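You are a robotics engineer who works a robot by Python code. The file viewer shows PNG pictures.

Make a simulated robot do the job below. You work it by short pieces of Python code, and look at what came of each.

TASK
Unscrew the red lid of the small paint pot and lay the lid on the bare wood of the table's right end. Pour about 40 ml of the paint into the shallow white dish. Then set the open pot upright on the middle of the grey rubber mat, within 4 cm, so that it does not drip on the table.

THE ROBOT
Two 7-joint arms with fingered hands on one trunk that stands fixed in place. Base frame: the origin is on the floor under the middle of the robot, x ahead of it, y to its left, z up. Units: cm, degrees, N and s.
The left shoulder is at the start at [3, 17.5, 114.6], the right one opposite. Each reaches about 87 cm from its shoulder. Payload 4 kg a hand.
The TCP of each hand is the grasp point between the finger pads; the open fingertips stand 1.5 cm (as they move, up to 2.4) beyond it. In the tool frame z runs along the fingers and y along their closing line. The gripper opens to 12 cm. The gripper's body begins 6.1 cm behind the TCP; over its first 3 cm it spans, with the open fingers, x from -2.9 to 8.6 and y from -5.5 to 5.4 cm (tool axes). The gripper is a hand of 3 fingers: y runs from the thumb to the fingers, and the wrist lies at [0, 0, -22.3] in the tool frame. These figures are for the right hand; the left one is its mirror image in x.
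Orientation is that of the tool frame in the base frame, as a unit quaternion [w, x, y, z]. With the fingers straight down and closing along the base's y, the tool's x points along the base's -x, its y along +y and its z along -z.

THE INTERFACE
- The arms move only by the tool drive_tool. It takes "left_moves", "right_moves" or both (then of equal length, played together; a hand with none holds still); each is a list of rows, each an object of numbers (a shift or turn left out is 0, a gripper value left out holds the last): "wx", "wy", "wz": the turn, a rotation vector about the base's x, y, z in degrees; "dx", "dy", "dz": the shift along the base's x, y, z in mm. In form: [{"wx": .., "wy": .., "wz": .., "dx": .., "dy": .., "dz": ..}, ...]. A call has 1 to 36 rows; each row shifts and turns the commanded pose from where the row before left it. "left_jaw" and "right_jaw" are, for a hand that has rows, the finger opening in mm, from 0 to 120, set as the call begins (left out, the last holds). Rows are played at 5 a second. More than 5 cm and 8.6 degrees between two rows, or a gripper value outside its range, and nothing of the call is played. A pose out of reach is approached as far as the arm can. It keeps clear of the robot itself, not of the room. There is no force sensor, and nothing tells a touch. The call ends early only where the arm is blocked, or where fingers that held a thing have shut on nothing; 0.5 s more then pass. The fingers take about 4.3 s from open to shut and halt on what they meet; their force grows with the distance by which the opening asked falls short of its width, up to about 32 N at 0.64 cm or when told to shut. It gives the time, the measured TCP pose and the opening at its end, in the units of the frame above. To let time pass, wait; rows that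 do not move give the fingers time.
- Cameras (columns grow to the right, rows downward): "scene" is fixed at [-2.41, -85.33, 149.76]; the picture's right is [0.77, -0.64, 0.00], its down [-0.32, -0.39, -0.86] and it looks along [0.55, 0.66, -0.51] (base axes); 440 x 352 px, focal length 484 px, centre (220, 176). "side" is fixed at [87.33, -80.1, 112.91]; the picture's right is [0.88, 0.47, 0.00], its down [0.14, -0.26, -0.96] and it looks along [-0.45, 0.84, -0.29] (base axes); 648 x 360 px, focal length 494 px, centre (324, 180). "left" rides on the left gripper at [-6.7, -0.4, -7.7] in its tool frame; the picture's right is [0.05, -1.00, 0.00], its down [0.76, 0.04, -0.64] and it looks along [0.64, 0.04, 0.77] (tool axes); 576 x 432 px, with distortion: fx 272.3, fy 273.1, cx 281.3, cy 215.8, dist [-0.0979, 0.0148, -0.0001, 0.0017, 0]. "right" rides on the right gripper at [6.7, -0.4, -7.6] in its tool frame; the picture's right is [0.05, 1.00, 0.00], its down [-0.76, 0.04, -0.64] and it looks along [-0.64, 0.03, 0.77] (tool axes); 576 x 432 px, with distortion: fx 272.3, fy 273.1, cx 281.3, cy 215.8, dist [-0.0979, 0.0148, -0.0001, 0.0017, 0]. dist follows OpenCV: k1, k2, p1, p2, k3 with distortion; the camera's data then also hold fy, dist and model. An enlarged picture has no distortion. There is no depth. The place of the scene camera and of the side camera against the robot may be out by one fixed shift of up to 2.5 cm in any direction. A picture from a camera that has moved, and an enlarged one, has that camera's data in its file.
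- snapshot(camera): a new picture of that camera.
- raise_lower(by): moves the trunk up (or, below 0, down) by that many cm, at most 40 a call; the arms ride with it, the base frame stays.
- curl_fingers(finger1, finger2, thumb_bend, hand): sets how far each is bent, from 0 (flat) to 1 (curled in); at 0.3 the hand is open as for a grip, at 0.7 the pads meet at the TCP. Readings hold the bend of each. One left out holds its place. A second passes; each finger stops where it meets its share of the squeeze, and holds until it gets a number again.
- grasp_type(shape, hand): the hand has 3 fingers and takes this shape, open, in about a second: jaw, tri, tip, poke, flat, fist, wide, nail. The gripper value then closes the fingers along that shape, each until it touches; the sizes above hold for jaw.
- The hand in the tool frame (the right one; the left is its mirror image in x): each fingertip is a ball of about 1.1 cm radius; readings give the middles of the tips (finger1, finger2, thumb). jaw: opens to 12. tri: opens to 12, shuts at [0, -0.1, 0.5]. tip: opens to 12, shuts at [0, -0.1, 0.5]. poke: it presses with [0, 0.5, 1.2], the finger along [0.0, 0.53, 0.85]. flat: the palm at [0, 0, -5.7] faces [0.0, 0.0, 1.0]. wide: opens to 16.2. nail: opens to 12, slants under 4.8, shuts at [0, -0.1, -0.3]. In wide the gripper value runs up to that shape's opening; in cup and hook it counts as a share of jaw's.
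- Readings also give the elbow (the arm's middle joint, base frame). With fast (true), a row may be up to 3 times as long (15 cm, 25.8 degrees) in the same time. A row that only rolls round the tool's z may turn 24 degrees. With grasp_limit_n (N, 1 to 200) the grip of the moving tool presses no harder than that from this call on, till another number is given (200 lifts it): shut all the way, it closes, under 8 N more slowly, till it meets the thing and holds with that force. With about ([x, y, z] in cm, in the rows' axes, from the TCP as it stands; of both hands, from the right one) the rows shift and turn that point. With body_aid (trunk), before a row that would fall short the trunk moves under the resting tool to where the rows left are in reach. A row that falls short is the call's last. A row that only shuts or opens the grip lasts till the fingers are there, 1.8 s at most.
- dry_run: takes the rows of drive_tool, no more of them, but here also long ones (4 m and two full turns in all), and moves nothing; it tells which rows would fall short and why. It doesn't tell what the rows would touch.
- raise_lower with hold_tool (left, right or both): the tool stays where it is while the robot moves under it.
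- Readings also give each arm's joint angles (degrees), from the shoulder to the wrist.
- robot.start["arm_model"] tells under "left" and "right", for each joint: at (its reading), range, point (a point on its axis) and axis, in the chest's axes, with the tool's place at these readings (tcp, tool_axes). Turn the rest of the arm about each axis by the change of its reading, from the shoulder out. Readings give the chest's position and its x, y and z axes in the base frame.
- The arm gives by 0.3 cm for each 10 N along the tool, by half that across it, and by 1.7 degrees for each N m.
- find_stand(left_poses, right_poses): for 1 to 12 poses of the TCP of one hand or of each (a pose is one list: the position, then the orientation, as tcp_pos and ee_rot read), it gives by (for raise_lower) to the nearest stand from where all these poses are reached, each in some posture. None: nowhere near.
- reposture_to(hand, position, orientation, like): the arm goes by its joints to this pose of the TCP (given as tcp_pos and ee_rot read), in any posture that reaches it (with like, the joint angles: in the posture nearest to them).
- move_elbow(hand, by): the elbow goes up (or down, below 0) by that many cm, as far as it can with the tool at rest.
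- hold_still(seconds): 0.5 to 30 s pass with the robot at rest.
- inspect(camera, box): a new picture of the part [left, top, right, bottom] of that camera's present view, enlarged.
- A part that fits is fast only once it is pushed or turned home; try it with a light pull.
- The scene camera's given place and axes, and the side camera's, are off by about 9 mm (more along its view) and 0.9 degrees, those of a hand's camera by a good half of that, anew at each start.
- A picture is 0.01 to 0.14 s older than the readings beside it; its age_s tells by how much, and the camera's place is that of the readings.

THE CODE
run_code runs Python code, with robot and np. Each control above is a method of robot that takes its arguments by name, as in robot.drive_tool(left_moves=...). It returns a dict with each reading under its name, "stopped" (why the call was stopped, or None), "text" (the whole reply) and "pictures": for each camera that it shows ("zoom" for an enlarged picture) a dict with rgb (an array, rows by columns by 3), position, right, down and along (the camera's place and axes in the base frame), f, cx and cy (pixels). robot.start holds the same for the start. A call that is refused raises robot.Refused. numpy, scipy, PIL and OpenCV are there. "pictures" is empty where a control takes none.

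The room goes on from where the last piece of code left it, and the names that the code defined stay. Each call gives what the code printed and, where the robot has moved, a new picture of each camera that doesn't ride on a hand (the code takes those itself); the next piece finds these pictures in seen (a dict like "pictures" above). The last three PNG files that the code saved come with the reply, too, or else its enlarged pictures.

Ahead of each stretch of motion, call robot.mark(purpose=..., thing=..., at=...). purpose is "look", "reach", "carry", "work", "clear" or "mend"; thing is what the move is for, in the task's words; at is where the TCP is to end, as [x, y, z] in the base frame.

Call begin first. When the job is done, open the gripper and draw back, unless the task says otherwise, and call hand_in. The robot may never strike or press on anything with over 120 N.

Request:
begin()

```text
The code runs in /workdir/runs/start0.
time_s: 0.0
left_tcp_pos: [44.84, -1.7, 103.3]
left_ee_rot: [0.0, 0.0, 1.0, 0.0]
left_gripper_width: 11.99
left_shape: jaw
left_bend: [0.3, 0.3, 0.3]
left_fingertips: [[-1.53, 7.15, 0.5], [1.51, 7.12, 0.46], [0.05, -7.22, 0.4]]
left_joint angles: [-46.2, 41.1, -25.8, 98.7, -1.9, 51.9, 116.2]
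left_elbow: [21.12, 10.07, 141.66]
right_tcp_pos: [34.94, -32.41, 105.2]
right_ee_rot: [0.0, 0.0, 1.0, 0.0]
right_gripper_width: 11.95
right_shape: jaw
right_bend: [0.3, 0.3, 0.3]
right_fingertips: [[1.45, 7.01, 0.49], [-1.49, 6.95, 0.53], [-0.1, -7.27, 0.27]]
right_joint angles: [16.4, 5.2, -0.2, 121.7, -25.4, 50.0, -90.6]
right_elbow: [9.56, -30.58, 144.46]
trunk travel left (down, up): [-20.7, 33.3]
chest position: [0.09, 0.13, 114.57]
chest axes: [[1.0, -0.0002, -0.0003], [0.0002, 1.0, 0.0], [0.0003, 0.0, 1.0]]
at 0 s; pictures: scene, side
```

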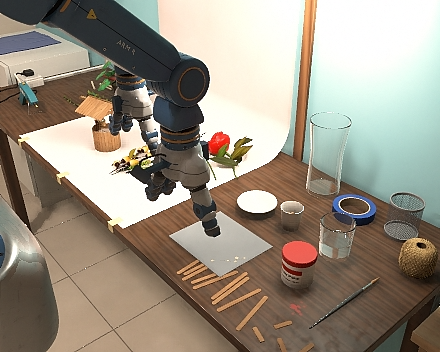

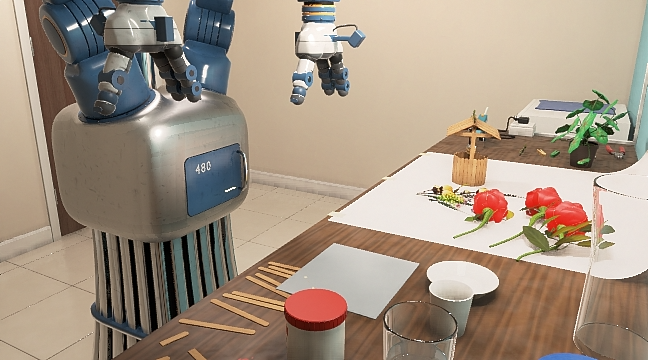

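```python
from PIL import Image
import json
print(robot.start.keys())
print(robot.start['text'])
print(robot.start['arm_model'])
def save(p,name,scale=1):
    im=Image.fromarray(np.asarray(p['rgb']).astype(np.uint8))
    if scale!=1: im=im.resize((int(im.width*scale),int(im.height*scale)),Image.LANCZOS)
    im.save(name)
P={}
for c in ['scene','side','left','right']:
    r=robot.snapshot(camera=c); P[c]=r['pictures'][c]
    print(c,{k:v for k,v in P[c].items() if k!='rgb'})
save(P['scene'],'scene.png',2.5);save(P['left'],'left.png',1.5);save(P['right'],'right.png',1.5)
```

```text
dict_keys(['stopped', 'text', 'time_s', 'left_tcp_pos', 'left_ee_rot', 'left_gripper_width', 'left_shape', 'left_bend', 'left_fingertips', 'left_joint angles', 'left_elbow', 'right_tcp_pos', 'right_ee_rot', 'right_gripper_width', 'right_shape', 'right_bend', 'right_fingertips', 'right_joint angles', 'right_elbow', 'trunk travel left (down, up)', 'chest position', 'chest axes', 'pictures', 'arm_model'])
time_s: 0.0
left_tcp_pos: [44.84, -1.7, 103.3]
left_ee_rot: [0.0, 0.0, 1.0, 0.0]
left_gripper_width: 11.99
left_shape: jaw
left_bend: [0.3, 0.3, 0.3]
left_fingertips: [[-1.53, 7.15, 0.5], [1.51, 7.12, 0.46], [0.05, -7.22, 0.4]]
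left_joint angles: [-46.2, 41.1, -25.8, 98.7, -1.9, 51.9, 116.2]
left_elbow: [21.12, 10.07, 141.66]
right_tcp_pos: [34.94, -32.41, 105.2]
right_ee_rot: [0.0, 0.0, 1.0, 0.0]
right_gripper_width: 11.95
right_shape: jaw
right_bend: [0.3, 0.3, 0.3]
right_fingertips: [[1.45, 7.01, 0.49], [-1.49, 6.95, 0.53], [-0.1, -7.27, 0.27]]
right_joint angles: [16.4, 5.2, -0.2, 121.7, -25.4, 50.0, -90.6]
right_elbow: [9.56, -30.58, 144.46]
trunk travel left (down, up): [-20.7, 33.3]
chest position: [0.09, 0.13, 114.57]
chest axes: [[1.0, -0.0002, -0.0003], [0.0002, 1.0, 0.0], [0.0003, 0.0, 1.0]]
{'left': {'at': [-46.23, 41.14, -25.77, 98.67, -1.89, 51.88, 116.24], 'range': [[-129.0, 129.0], [-84.0, 118.0], [-147.0, 147.0], [2.0, 147.0], [-164.0, 164.0], [-115.0, 115.0], [-172.0, 172.0]], 'point': [[2.97, 12.02, -15.01], [2.96, 17.5, 0.02], [7.5, 15.63, 8.71], [20.92, 9.88, 27.22], [29.9, 5.58, 23.99], [44.65, -1.69, 11.1], [44.65, -1.69, 4.1]], 'axis': [[-0.0003, 0.3429, 0.9394], [0.7222, 0.6498, -0.237], [-0.4548, 0.188, -0.8705], [0.4237, 0.9054, -0.0259], [-0.7059, 0.348, 0.617], [0.4423, 0.8969, 0.0001], [-0.0004, 0.0, 1.0]], 'slides': [False, False, False, False, False, False, False], 'tcp': [44.66, -1.69, -11.16], 'tool_axes': [[-1.0, 0.0002, -0.0004], [0.0002, 1.0, 0.0], [0.0004, 0.0, -1.0]]}, 'right': {'at': [16.45, 5.24, -0.15, 121.71, -25.39, 49.98, -90.62], 'range': [[-129.0, 129.0], [-84.0, 118.0], [-147.0, 147.0], [2.0, 147.0], [-164.0, 164.0], [-115.0, 115.0], [-172.0, 172.0]], 'point': [[2.97, -12.01, -15.01], [2.96, -17.5, 0.02], [3.83, -21.15, 9.27], [9.3, -30.52, 30.2], [18.91, -32.17, 26.37], [34.91, -32.34, 12.95], [34.91, -32.34, 5.95]], 'axis': [[0.0003, 0.3429, -0.9394], [0.283, 0.9009, 0.3289], [0.0873, -0.3657, 0.9266], [0.2855, 0.9003, 0.3285], [0.7661, -0.0085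, -0.6427], [0.011, 0.9999, -0.0001], [0.0004, -0.0001, -1.0]], 'slides': [False, False, False, False, False, False, False], 'tcp': [34.92, -32.35, -9.31], 'tool_axes': [[-1.0, 0.0001, -0.0004], [0.0001, 1.0, -0.0001], [0.0004, -0.0001, -1.0]]}}
scene {'position': array([ -2.41, -85.33, 149.76]), 'right': array([ 0.7709, -0.6369,  0.    ]), 'down': array([-0.3246, -0.3929, -0.8604]), 'along': array([ 0.548 ,  0.6633, -0.5096]), 'f': 483.6, 'cx': 220.0, 'cy': 176.0, 'age_s': 0.123}
side {'position': array([ 87.33, -80.1 , 112.91]), 'right': array([0.8825, 0.4703, 0.    ]), 'down': array([ 0.1372, -0.2576, -0.9565]), 'along': array([-0.4498,  0.8441, -0.2918]), 'f': 494.5, 'cx': 324.0, 'cy': 180.0, 'age_s': 0.108}
left {'position': array([ 51.28,  -2.1 , 111.08]), 'right': array([-0.0552, -0.9985, -0.0012]), 'down': array([-0.7633,  0.0414,  0.6448]), 'along': array([-0.6437,  0.0365, -0.7644]), 'f': 272.3, 'cx': 281.3, 'cy': 215.8, 'fy': 273.1, 'dist': array([-0.0979,  0.0148, -0.0001,  0.0017,  0.    ]), 'model': 'radial', 'age_s': 0.14}
right {'position': array([ 28.11, -32.68, 112.83]), 'right': array([-5.320e-02,  9.986e-01,  7.000e-04]), 'down': array([0.7658, 0.0404, 0.6417]), 'along': array([ 0.6408,  0.0347, -0.767 ]), 'f': 272.3, 'cx': 281.3, 'cy': 215.8, 'fy': 273.1, 'dist': array([-0.0979,  0.0148, -0.0001,  0.0017,  0.    ]), 'model': 'radial', 'age_s': 0.117}
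at 0 s; pictures: scene.png, left.png, right.png
```

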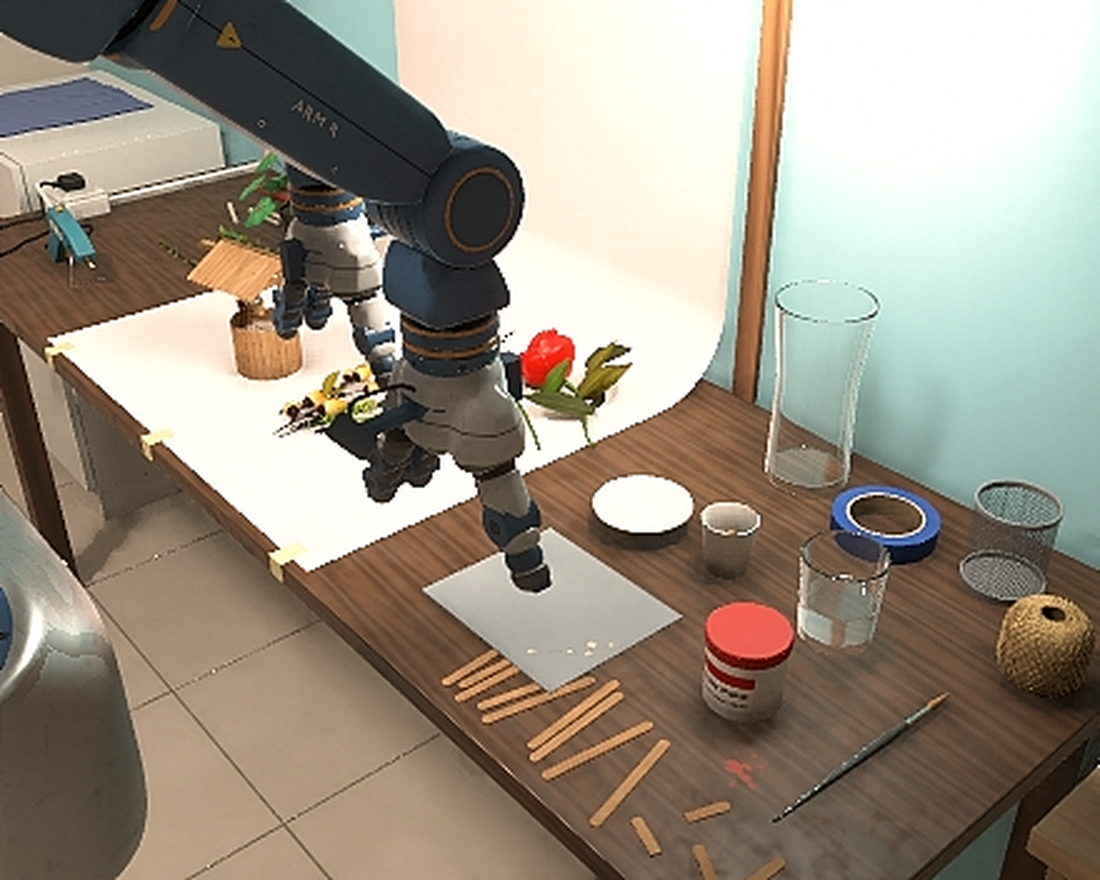

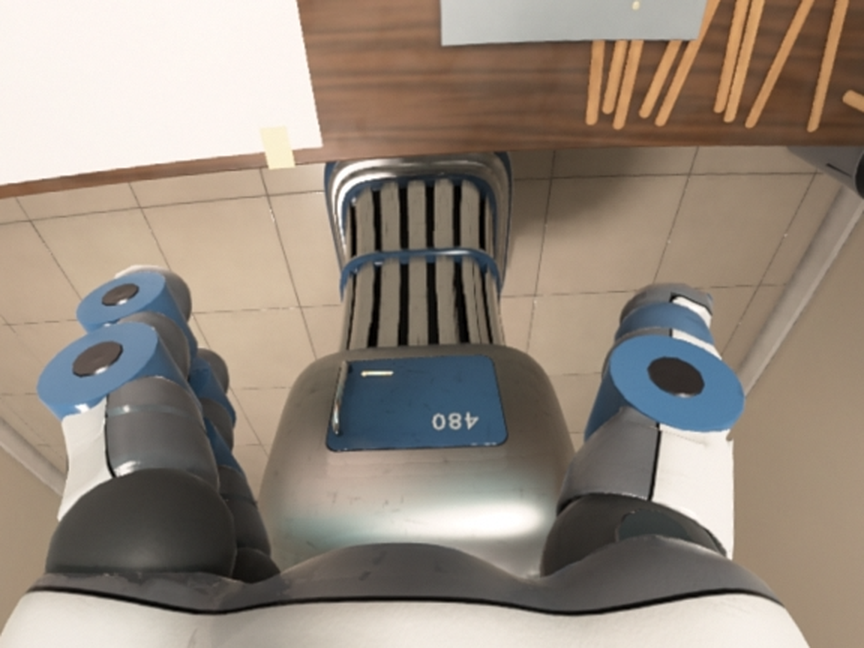

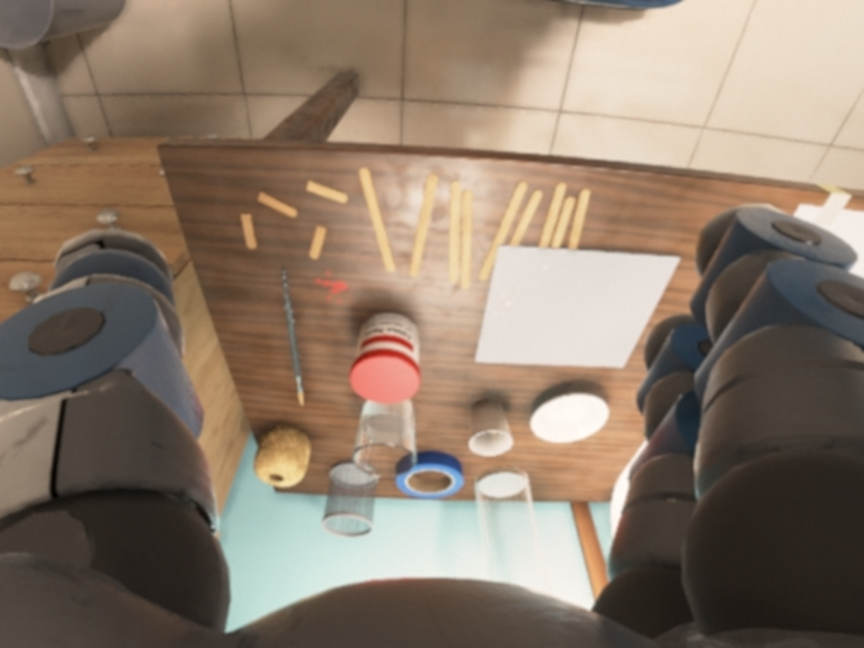

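```python
Z={}
def zoom(c,box,name):
    r=robot.inspect(camera=c,box=box); p=r['pictures']['zoom']; Z[name]=p; save(p,name+'.png'); print(name,p['rgb'].shape,{k:v for k,v in p.items() if k!='rgb'}); return p
zoom('scene',[260,220,340,300],'s_pot')
zoom('side',[260,240,420,360],'d_pot')
zoom('right',[200,190,320,310],'r_pot')
```

```text
s_pot (352, 440, 3) {'position': array([ -2.41, -85.33, 149.76]), 'right': array([ 0.7709, -0.6369,  0.    ]), 'down': array([-0.3246, -0.3929, -0.8604]), 'along': array([ 0.548 ,  0.6633, -0.5096]), 'f': 2127.6, 'cx': -132.0, 'cy': -193.6, 'age_s': 0.123}
d_pot (360, 648, 3) {'position': array([ 87.33, -80.1 , 112.91]), 'right': array([0.8825, 0.4703, 0.    ]), 'down': array([ 0.1372, -0.2576, -0.9565]), 'along': array([-0.4498,  0.8441, -0.2918]), 'f': 1483.6, 'cx': 276.0, 'cy': -180.0, 'age_s': 0.108}
r_pot (435, 576, 3) {'position': array([ 28.11, -32.68, 112.83]), 'right': array([-5.320e-02,  9.986e-01,  7.000e-04]), 'down': array([0.7658, 0.0404, 0.6417]), 'along': array([ 0.6408,  0.0347, -0.767 ]), 'f': 970.9, 'cx': 366.6, 'cy': 92.7, 'age_s': 0.117}
at 0 s; pictures: s_pot.png, d_pot.png, r_pot.png
```

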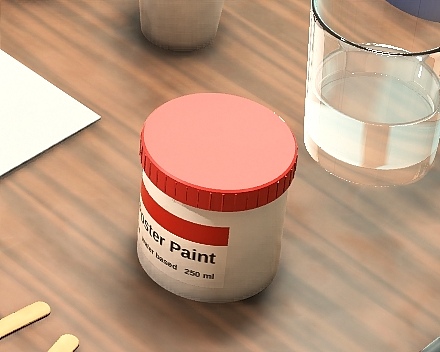

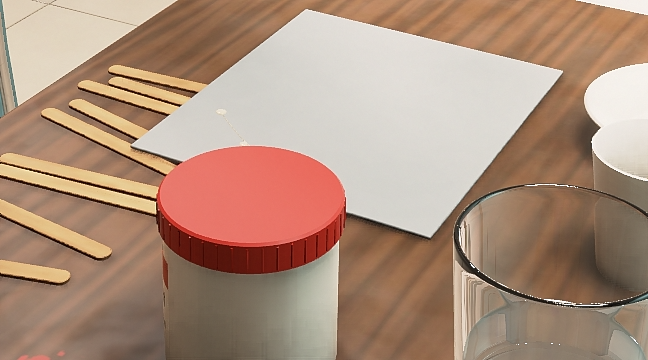

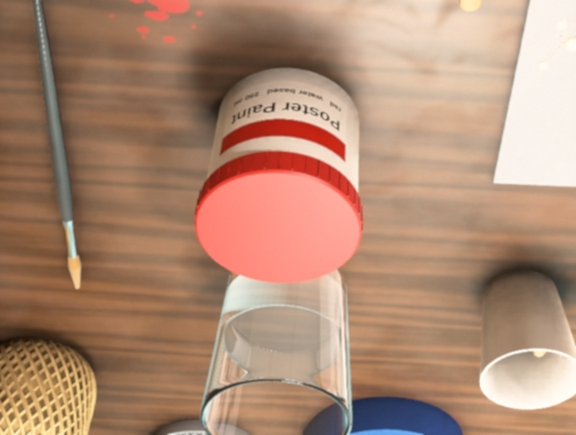

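```python
zoom('scene',[225,170,325,250],'s_dish')
zoom('side',[400,240,530,350],'d_dish')
zoom('right',[300,230,420,330],'r_dish')
```

```text
s_dish (352, 440, 3) {'position': array([ -2.41, -85.33, 149.76]), 'right': array([ 0.7709, -0.6369,  0.    ]), 'down': array([-0.3246, -0.3929, -0.8604]), 'along': array([ 0.548 ,  0.6633, -0.5096]), 'f': 2127.6, 'cx': -22.0, 'cy': 26.4, 'age_s': 0.123}
d_dish (360, 648, 3) {'position': array([ 87.33, -80.1 , 112.91]), 'right': array([0.8825, 0.4703, 0.    ]), 'down': array([ 0.1372, -0.2576, -0.9565]), 'along': array([-0.4498,  0.8441, -0.2918]), 'f': 1618.5, 'cx': -137.5, 'cy': -196.4, 'age_s': 0.108}
r_dish (435, 576, 3) {'position': array([ 28.11, -32.68, 112.83]), 'right': array([-5.320e-02,  9.986e-01,  7.000e-04]), 'down': array([0.7658, 0.0404, 0.6417]), 'along': array([ 0.6408,  0.0347, -0.767 ]), 'f': 1132.5, 'cx': -51.3, 'cy': -58.9, 'age_s': 0.117}
at 0 s; pictures: s_dish.png, d_dish.png, r_dish.png
```

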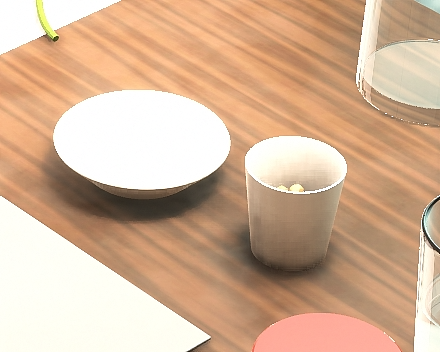

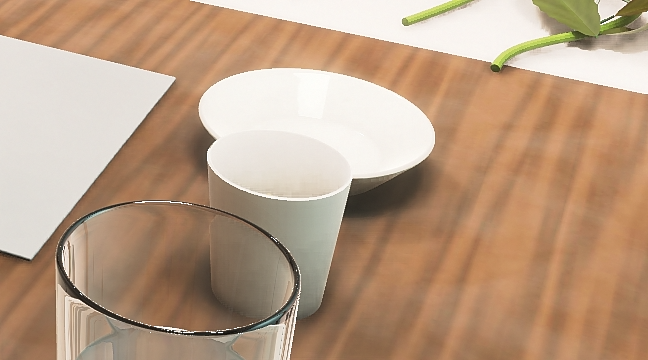

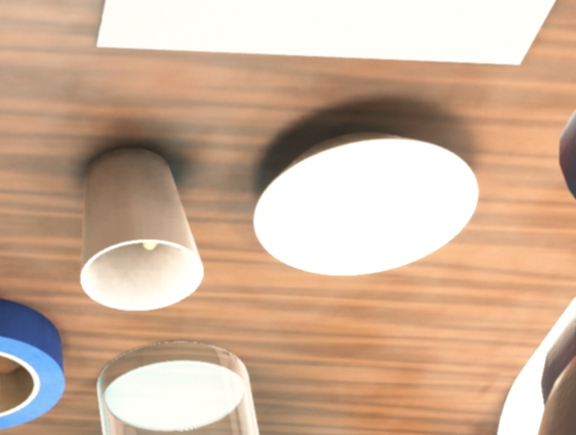

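```python
import cv2
from scipy.spatial.transform import Rotation as Rot
from scipy.optimize import least_squares
def ray(p,u,v):
    if 'dist' in p and p.get('dist') is not None:
        K=np.array([[p['f'],0,p['cx']],[0,p.get('fy',p['f']),p['cy']],[0,0,1.]])
        x,y=cv2.undistortPointsIter(np.array([[[u,v]]],float),K,np.array(p['dist'],float),None,None,(3,100,1e-9))[0,0]
    else:
        x=(u-p['cx'])/p['f']; y=(v-p['cy'])/p['f']
    d=x*np.array(p['right'])+y*np.array(p['down'])+np.array(p['along'])
    return np.array(p['position'],float),d/np.linalg.norm(d)
def proj(p,X):
    X=np.atleast_2d(np.array(X,float))-np.array(p['position'])
    x=X@p['right']/(X@p['along']); y=X@p['down']/(X@p['along'])
    if 'dist' in p and p.get('dist') is not None:
        k1,k2,p1,p2,k3=p['dist']; r2=x*x+y*y; s=1+k1*r2+k2*r2**2+k3*r2**3
        x,y=x*s+2*p1*x*y+p2*(r2+2*x*x), y*s+p1*(r2+2*y*y)+2*p2*x*y
    return np.stack([p['cx']+p['f']*x,p['cy']+p.get('fy',p['f'])*y],1)
def tri(obs):
    A=np.zeros((3,3));b=np.zeros(3);rs=[ray(*o) for o in obs]
    for o,d in rs:
        M=np.eye(3)-np.outer(d,d);A+=M;b+=M@o
    X=np.linalg.solve(A,b)
    return X,[round(float(np.linalg.norm(np.cross(X-o,d))),2) for o,d in rs]
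def onz(p,u,v,z):
    o,d=ray(p,u,v); return o+d*(z-o[2])/d[2]
np.set_printoptions(precision=2,suppress=True)
print('mat far right',tri([(Z['s_pot'],101,118),(Z['d_pot'],430,237),(Z['r_pot'],494,183)]))
print('mat far left',tri([(Z['d_pot'],563,70),(Z['r_dish'],521,64)]))
print('mat near left',tri([(Z['d_pot'],307,10),(P['right'],680/1.5,257/1.5),(P['left'],442/1.5,45/1.5),(P['scene'],424/2.5,590/2.5)]))
print('mat near right',tri([(Z['d_pot'],131,146),(P['right'],498/1.5,246/1.5),(P['left'],698/1.5,39/1.5),(P['scene'],550/2.5,690/2.5)]))
print('lid',tri([(Z['s_pot'],219,141),(Z['d_pot'],252,195),(Z['r_pot'],278,226)]))
print('dish',tri([(Z['s_dish'],142,139),(Z['d_dish'],317,122),(Z['r_dish'],366,207)]))
zoom('scene',[160,200,290,304],'s_mat')
zoom('right',[300,110,470,260],'r_mat')
zoom('left',[280,0,480,100],'l_mat')
```

```text
mat far right (array([ 65.6 , -23.52,  75.16]), [0.84, 0.77, 0.15])
mat far left (array([65.65, -3.51, 74.61]), [0.59, 0.59])
mat near left (array([48.71, -3.33, 74.93]), [0.69, 0.22, 0.45, 0.66])
mat near right (array([ 48.77, -23.28,  75.2 ]), [0.62, 0.35, 0.46, 0.98])
lid (array([ 62.18, -34.61,  82.25]), [1.0, 0.66, 0.41])
dish (array([74.19, -8.81, 77.04]), [0.84, 1.0, 0.29])
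s_mat (352, 440, 3) {'position': array([ -2.41, -85.33, 149.76]), 'right': array([ 0.77, -0.64,  0.  ]), 'down': array([-0.32, -0.39, -0.86]), 'along': array([ 0.55,  0.66, -0.51]), 'f': 1636.7, 'cx': 203.1, 'cy': -81.2, 'age_s': 0.123}
r_mat (435, 576, 3) {'position': array([ 28.11, -32.68, 112.83]), 'right': array([-0.05,  1.  ,  0.  ]), 'down': array([0.77, 0.04, 0.64]), 'along': array([ 0.64,  0.03, -0.77]), 'f': 747.8, 'cx': -12.7, 'cy': 308.1, 'age_s': 0.117}
l_mat (435, 576, 3) {'position': array([ 51.28,  -2.1 , 111.08]), 'right': array([-0.06, -1.  , -0.  ]), 'down': array([-0.76,  0.04,  0.64]), 'along': array([-0.64,  0.04, -0.76]), 'f': 701.1, 'cx': 4.4, 'cy': 677.8, 'age_s': 0.14}
at 0 s; pictures: s_mat.png, r_mat.png, l_mat.png
```

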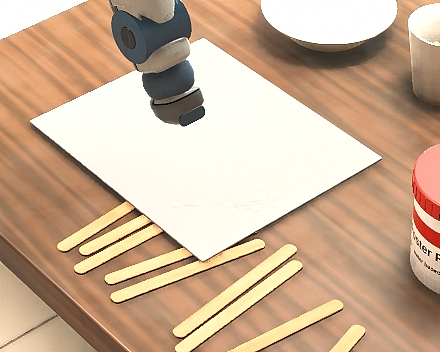

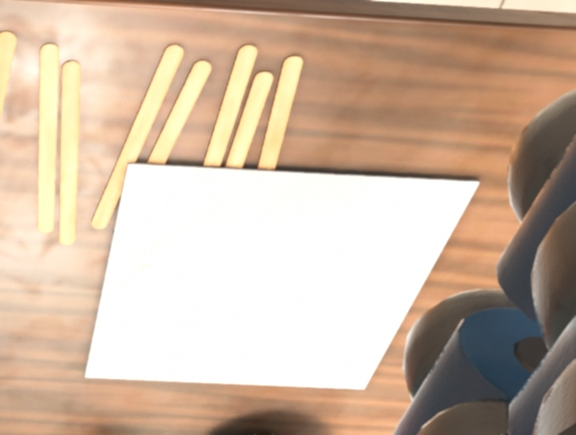

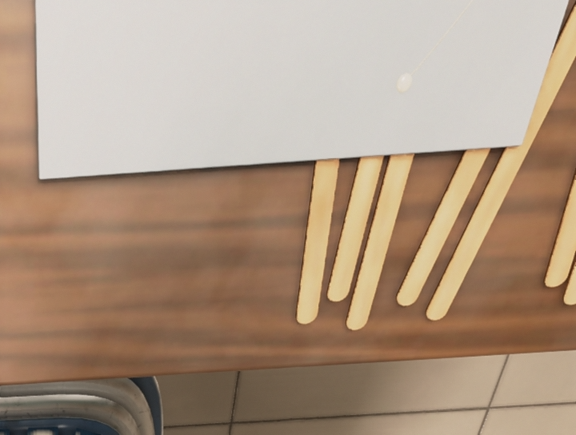

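```python
p=zoom('side',[270,0,390,110],'d_lh'); save(p,'d_lh.png',2)
p=zoom('side',[80,0,220,120],'d_rh'); save(p,'d_rh.png',2)
p=zoom('scene',[110,90,250,245],'s_rh'); save(p,'s_rh.png',2.5)
```

```text
d_lh (360, 648, 3) {'position': array([ 87.33, -80.1 , 112.91]), 'right': array([0.88, 0.47, 0.  ]), 'down': array([ 0.14, -0.26, -0.96]), 'along': array([-0.45,  0.84, -0.29]), 'f': 1618.5, 'cx': 304.4, 'cy': 589.1, 'age_s': 0.108}
d_rh (360, 648, 3) {'position': array([ 87.33, -80.1 , 112.91]), 'right': array([0.88, 0.47, 0.  ]), 'down': array([ 0.14, -0.26, -0.96]), 'along': array([-0.45,  0.84, -0.29]), 'f': 1483.6, 'cx': 846.0, 'cy': 540.0, 'age_s': 0.108}
s_rh (352, 440, 3) {'position': array([ -2.41, -85.33, 149.76]), 'right': array([ 0.77, -0.64,  0.  ]), 'down': array([-0.32, -0.39, -0.86]), 'along': array([ 0.55,  0.66, -0.51]), 'f': 1098.1, 'cx': 310.8, 'cy': 195.3, 'age_s': 0.123}
at 0 s; pictures: d_lh.png, d_rh.png, s_rh.png
```

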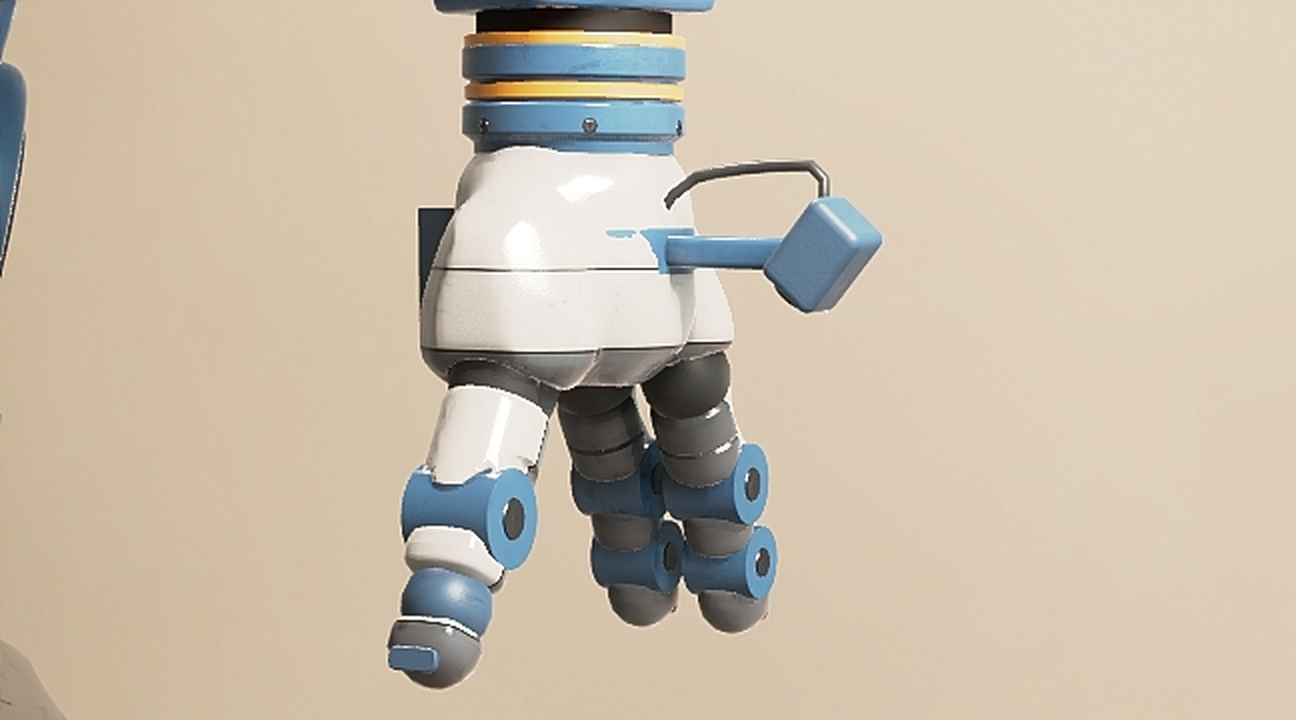

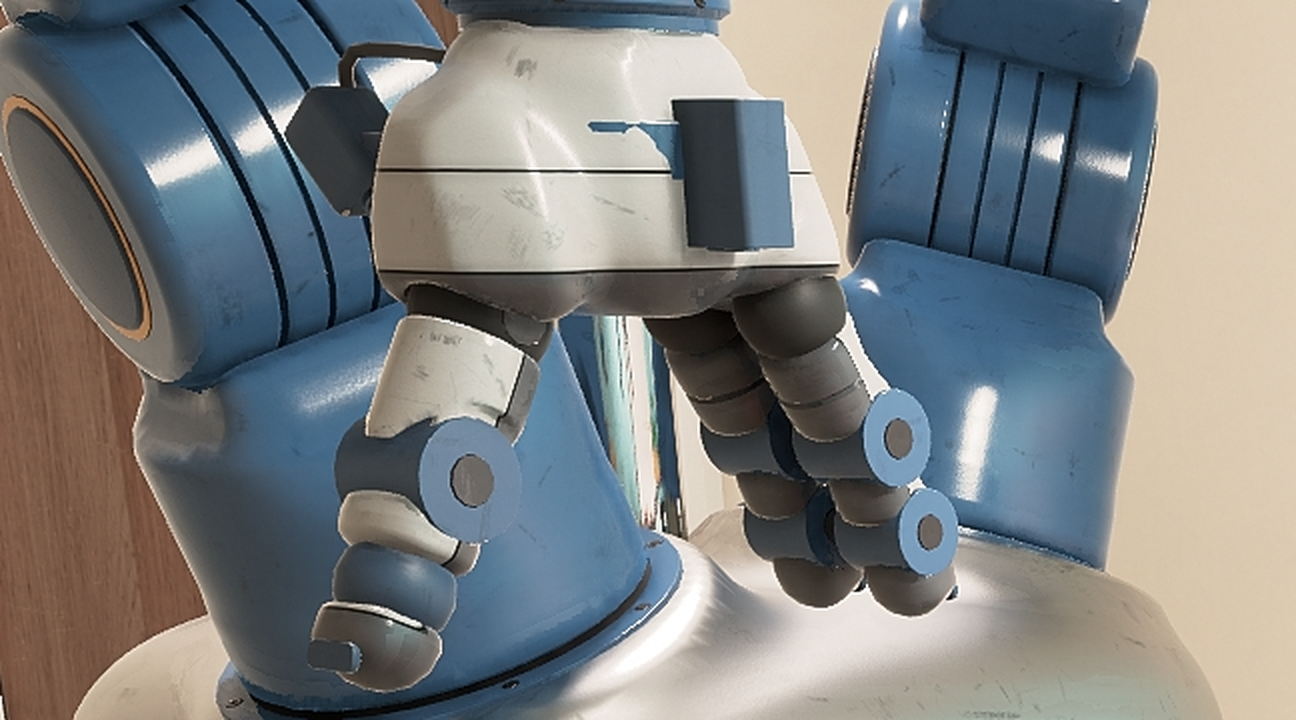

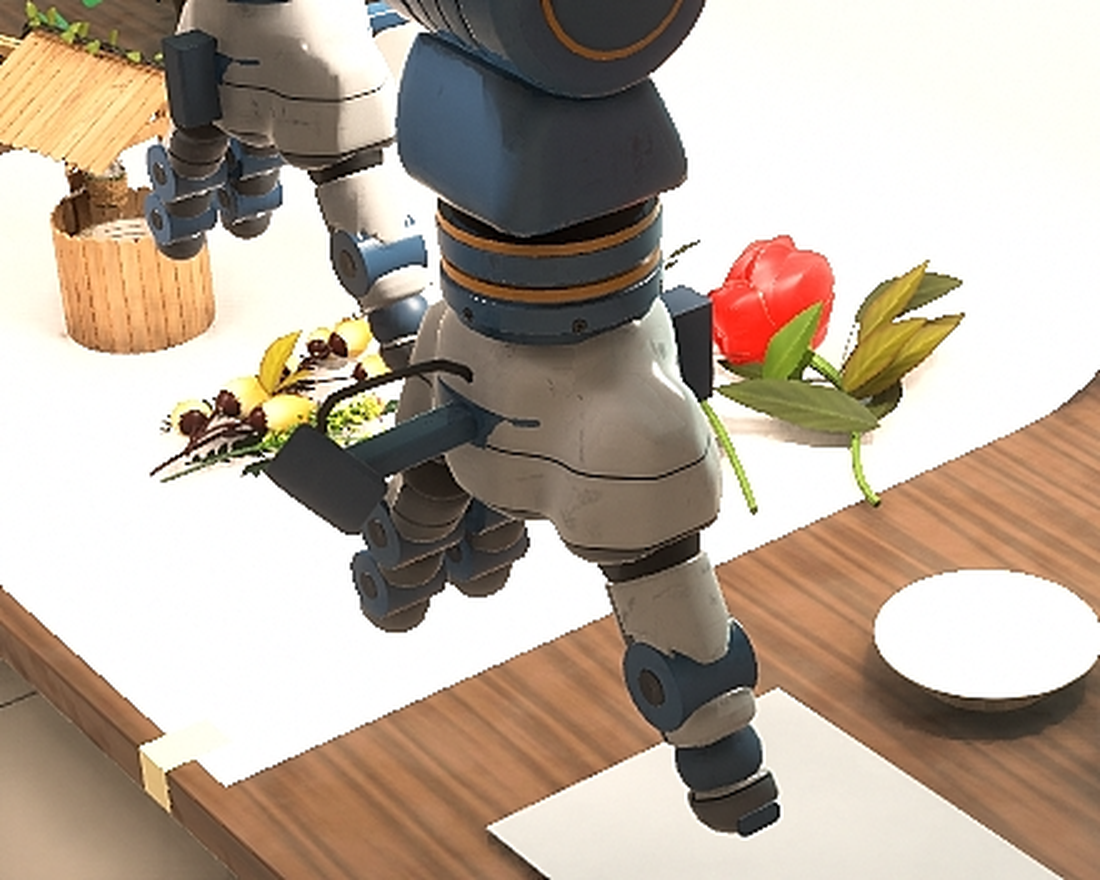

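```python
S=robot.start
def Rq(q): return Rot.from_quat([q[1],q[2],q[3],q[0]]).as_matrix()
def qR(R):
    q=Rot.from_matrix(R).as_quat(); return [float(q[3]),float(q[0]),float(q[1]),float(q[2])]
def tips(r,h): return np.array(r[h+'_tcp_pos'])+np.array(r[h+'_fingertips'])@Rq(r[h+'_ee_rot']).T
tl=tips(S,'left');tr=tips(S,'right')
print(proj(Z['d_lh'],tl)*2); print(proj(Z['d_rh'],tr)*2); print(proj(Z['s_rh'],tr)*2.5); print(proj(Z['s_rh'],tl)*2.5)
camof={'s':'scene','d':'side','r':'right','l':'left'}
CAL={c:np.zeros(6) for c in camof.values()}
def corr(p,c,cal=None):
    v=(cal or CAL)[c]
    B=np.array([p['right'],p['down'],p['along']],float).T
    B2=B@Rot.from_rotvec(np.radians(v[3:])).as_matrix()
    q=dict(p); q['position']=np.array(p['position'])+B@v[:3]; q['right'],q['down'],q['along']=B2.T
    return q
known=[('d_lh',733/2,598/2,tl[0]),('d_lh',642/2,592/2,tl[1]),('d_lh',435/2,644/2,tl[2]),
('d_rh',818/2,564/2,tr[0]),('d_rh',909/2,571/2,tr[1]),('d_rh',380/2,634/2,tr[2]),
('s_rh',396/2.5,597/2.5,tr[0]),('s_rh',478/2.5,565/2.5,tr[1]),('s_rh',732/2.5,790/2.5,tr[2]),
('s_rh',248/2.5,213/2.5,tl[0]),('s_rh',181/2.5,235/2.5,tl[1])]
feat={
'mFR':[('s_pot',101,118),('d_pot',430,237),('r_pot',494,183),('s_mat',382,158),('r_mat',85,377)],
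'mFL':[('d_pot',563,70),('r_dish',521,64),('s_mat',204,38),('r_mat',366,389)],
'mNL':[('d_pot',307,10),('s_mat',29.5,121),('r_mat',479,181),('l_mat',39,179)],
'mNR':[('d_pot',131,146),('s_mat',203,261),('r_mat',128,164),('l_mat',522,144)],
'k1':[('d_pot',117,70),('s_mat',64,246),('r_mat',293,64),('l_mat',307,315)],
'k2':[('d_pot',116,82),('s_mat',85,250),('r_mat',264,79),('l_mat',338,293)],
'k3':[('d_pot',87,85),('s_mat',81,268),('r_mat',247,53),('l_mat',357,321)],
'k4':[('d_pot',78,104),('s_mat',112,278),('r_mat',202,68),('l_mat',407,297)],
'k5':[('d_pot',50,113),('s_mat',117,297),('r_mat',174,53),('l_mat',437,311)],
'lid':[('s_pot',219,141),('d_pot',252,194.5),('r_pot',278,228)],
'dish':[('s_dish',142,138),('d_dish',317,120),('r_dish',365,210)],
'cup':[('s_dish',296,164.5),('d_dish',280,164),('r_dish',142,276)],
}
names=list(feat); X0=np.array([tri([(Z[n],u,v) for n,u,v in feat[k]])[0] for k in names])
cams=['scene','side','right','left']
def res(x):
    cal={c:x[6*i:6*i+6] for i,c in enumerate(cams)}; sh=x[24:27]; zm,zs=x[27:29]; X=x[29:].reshape(-1,3); r=[]
    for c in cams:
        B=np.array([P[c]['right'],P[c]['down'],P[c]['along']]).T
        if c in('scene','side'): r+=list((B@cal[c][:3]-sh)/0.55)+list(cal[c][3:]/0.55)
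        else: r+=list(cal[c][:3]/0.3)+list(cal[c][3:]/0.3)
    r+=list(sh/1.2)
    for n,u,v,Xk in known:
        p=corr(Z[n],camof[n[0]],cal); r+=list((proj(p,Xk)[0]-[u,v])/p['f']*np.linalg.norm(Xk-p['position'])/0.12)
    for k,Xk in zip(names,X):
        for n,u,v in feat[k]:
            p=corr(Z[n],camof[n[0]],cal); r+=list((proj(p,Xk)[0]-[u,v])/(1.2 if k[0] in 'mk' else 2.5))
        if k[0]=='m': r.append((Xk[2]-zm)/0.03)
        if k[0]=='k': r.append((Xk[2]-zs)/0.03)
    return np.array(r)
sol=least_squares(res,np.r_[np.zeros(27),75,75,X0.ravel()])
x=sol.x; print('cost',sol.cost,len(sol.fun),len(x))
for i,c in enumerate(cams): CAL[c]=x[6*i:6*i+6]; print(c,CAL[c])
print(x[24:29]); sd=np.sqrt(np.diag(np.linalg.inv(sol.jac.T@sol.jac)))
for k,Xk,s in zip(names,x[29:].reshape(-1,3),sd[29:].reshape(-1,3)): print(k,Xk,s)
```

```text
[[750.16 556.05]
 [656.21 549.51]
 [448.58 602.91]]
[[803.73 524.16]
 [893.41 532.55]
 [349.28 587.5 ]]
[[427.3  606.93]
 [509.27 575.37]
 [769.39 804.33]]
[[276.53 213.49]
 [210.26 233.44]
 [441.35 350.91]]
cost 36.463173755741856 150 65
scene [ 0.8   0.16 -1.64 -0.13  0.24  0.81]
side [ 0.27 -0.65 -2.19  0.08  0.11 -0.44]
right [-0.02  0.63  1.15  0.04 -0.36 -0.03]
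left [ 0.29 -0.5  -0.87  0.57  0.2   0.36]
[ 0.36 -1.46  0.89 75.15 74.96]
mFR [ 66.32 -24.1   75.14] [0.15 0.13 0.13]
mFL [66.44 -4.07 75.14] [0.13 0.16 0.13]
mNL [49.51 -3.94 75.16] [0.1  0.14 0.12]
mNR [ 49.48 -23.92  75.17] [0.11 0.11 0.12]
k1 [ 43.48 -16.47  74.97] [0.1  0.11 0.11]
k2 [ 44.33 -17.73  74.96] [0.1  0.11 0.11]
k3 [ 43.07 -18.93  74.96] [0.1  0.11 0.11]
k4 [ 43.97 -21.03  74.96] [0.1  0.11 0.11]
k5 [ 43.25 -22.63  74.96] [0.11 0.11 0.11]
lid [ 62.84 -35.16  82.2 ] [0.16 0.14 0.15]
dish [75.05 -9.56 77.25] [0.17 0.19 0.17]
cup [ 75.92 -21.18  80.89] [0.17 0.17 0.16]
at 0 s; pictures: none, as the robot has not moved
```

```python
from PIL import ImageDraw
def sphere_outline(p,C,r,n=60):
    d=C-p['position'];L=np.linalg.norm(d);d/=L
    a=np.cross(d,[0.3,0.2,1]);a/=np.linalg.norm(a);b=np.cross(d,a)
    t=np.linspace(0,2*np.pi,n); rr=r*np.sqrt(1-r*r/L/L)
    return C-d*r*r/L+rr*(np.outer(np.cos(t),a)+np.outer(np.sin(t),b))
def circ(C,r,n=72,R=np.eye(3)):
    t=np.linspace(0,2*np.pi,n); return np.array(C)+r*np.stack([np.cos(t),np.sin(t),0*t],1)@R.T
def overlay(p,curves,name,scale=2,cols=None):
    im=Image.fromarray(np.asarray(p['rgb']).astype(np.uint8)); im=im.resize((int(im.width*scale),int(im.height*scale)),Image.LANCZOS); d=ImageDraw.Draw(im)
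    for i,c in enumerate(curves):
        uv=proj(p,c)*scale
        for u,v in uv: d.ellipse([u-1,v-1,u+1,v+1],fill=(cols[i] if cols else (0,255,0)))
    im.save(name)
for h,t in(('right',tr),('left',tl)):
    p=corr(P[h],h); overlay(p,[sphere_outline(p,c,r) for c,r in zip(t,[1.08,1.08,1.22])],h+'_o.png',2)
```

```text
at 0 s; pictures: right_o.png, left_o.png
```

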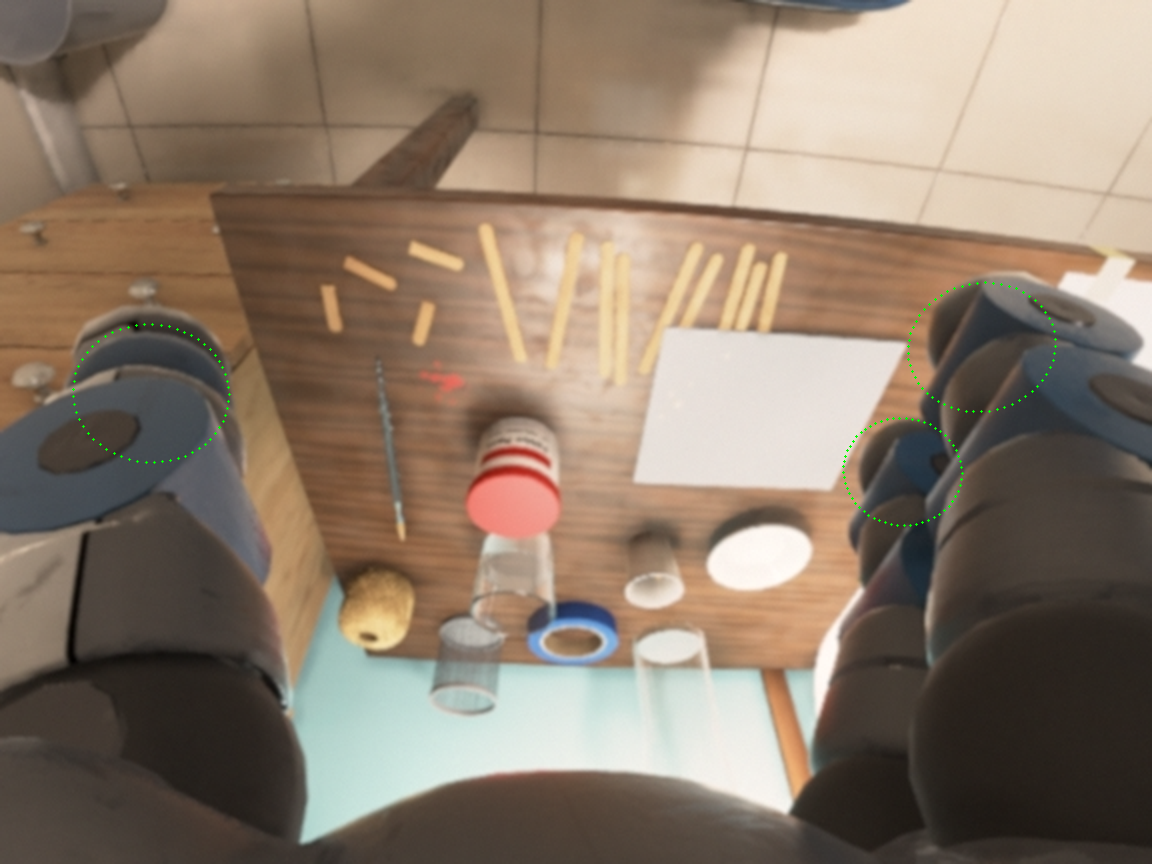

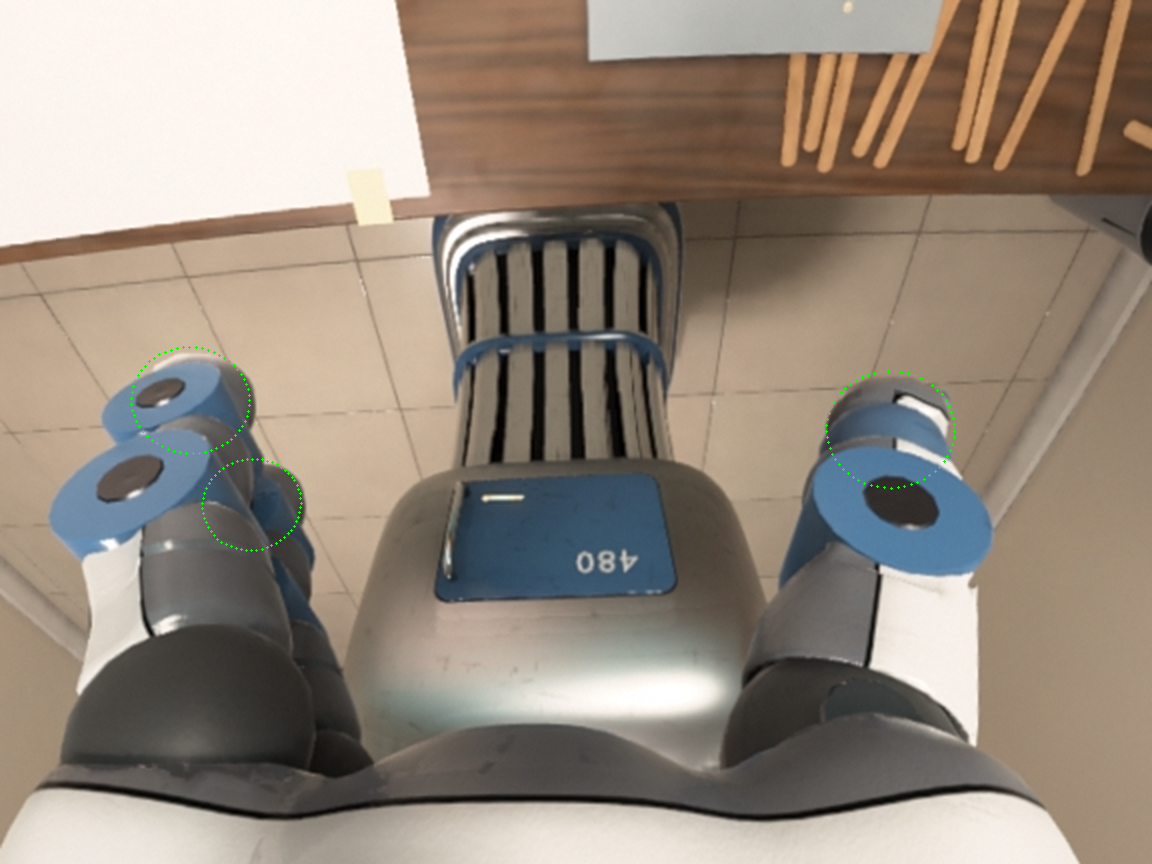

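```python
ZC={n:corr(Z[n],camof[n[0]]) for n in Z}
def fitcircle(obs,x0,fixz=None):
    def r(x):
        out=[]
        z=x[2] if fixz is None else fixz
        for p,pts in obs:
            uv=proj(p,circ([x[0],x[1],z],x[3],720))
            for q in pts:
                d=uv-np.array(q); i=np.argmin((d**2).sum(1)); t=uv[(i+1)%719]-uv[(i-1)%719]; t/=np.linalg.norm(t)
                out.append(d[i][0]*t[1]-d[i][1]*t[0])
        out.append(0 if fixz is None else x[2]-fixz)
        return np.array(out)
    s=least_squares(r,x0,diff_step=1e-4); return s.x,round(float(np.sqrt(np.mean(s.fun**2))),2)
print('lid',fitcircle([(ZC['s_pot'],[(141,139),(218,93),(297,146),(220,191)]),(ZC['d_pot'],[(159,198),(252,146),(345,194),(252,246)]),(ZC['r_pot'],[(195,222),(278,170),(362,228),(278,282)])],[62.8,-35.2,82.2,3.6]))
print('dish',fitcircle([(ZC['s_dish'],[(53,138),(140,89),(231,142),(143,190)]),(ZC['d_dish'],[(198,108),(295,68),(436,135),(360,178)]),(ZC['r_dish'],[(253,219),(390,138),(479,192),(345,275)])],[75,-9.5,77.2,5]))
print('cup',fitcircle([(ZC['s_dish'],[(245,163),(296,136),(348,167),(297,194)]),(ZC['d_dish'],[(207,155),(268,130),(353,174),(295,201)]),(ZC['r_dish'],[(80,277),(148,239),(204,270),(137,310)])],[76,-21,81,3]))
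print('glass',fitcircle([(ZC['d_dish'],[(55,253),(160,200),(301,283),(200,336)]),(ZC['d_pot'],[(453,235),(540,184),(590,307)]),(corr(P['scene'],'scene'),[(799/2.5,555/2.5),(890/2.5,557/2.5),(845/2.5,582/2.5)]),(ZC['r_pot'],[(201,420),(277,378),(353,424)])],[72,-35,84,3.6]))
pc=np.array([62.84,-35.16])
for n in['s_pot','d_pot','r_pot']:
    overlay(ZC[n],[circ([*pc,82.2],3.7),circ([*pc,80.9],3.75),circ([*pc,75.1],3.55)],n+'_o.png',2)
pr=corr(P['right'],'right')
for nm,(u,v) in dict(cornerNR=(212,195),cornerFR=(366,654),edge=(900,235),brushA=(378,355),brushB=(402,540),stain=(445,380),s1=(330,308),s2=(423,323),s3=(370,273),s4=(435,256),s5=(520,360),s6=(553,366),s7=(606,378),twine=(380,595),s1b=(335,331),s2b=(419,344)).items(): print(nm,onz(pr,u/2,v/2,74.85))
```

```text
lid (array([ 62.83, -35.13,  82.26,   3.79]), 0.53)
dish (array([74.97, -9.63, 77.33,  5.51]), 0.95)
cup (array([ 75.9 , -21.2 ,  80.9 ,   2.93]), 0.68)
glass (array([ 75.77, -35.21,  84.08,   4.  ]), 0.61)
cornerNR [ 40.67 -56.59  74.85]
cornerFR [103.43 -57.33  74.85]
edge [41.13 -8.12 74.85]
brushA [ 53.33 -46.68  74.85]
brushB [ 76.98 -48.06  74.85]
stain [ 55.55 -41.36  74.85]
s1 [ 49.21 -49.81  74.85]
s2 [ 50.25 -42.64  74.85]
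s3 [ 46.24 -46.17  74.85]
s4 [ 44.78 -41.21  74.85]
s5 [ 53.28 -35.07  74.85]
s6 [ 53.72 -32.38  74.85]
s7 [ 54.67 -27.94  74.85]
twine [ 88.   -52.48  74.85]
s1b [ 51.23 -49.83  74.85]
s2b [ 52.16 -43.17  74.85]
at 0 s; pictures: s_pot_o.png, d_pot_o.png, r_pot_o.png
```

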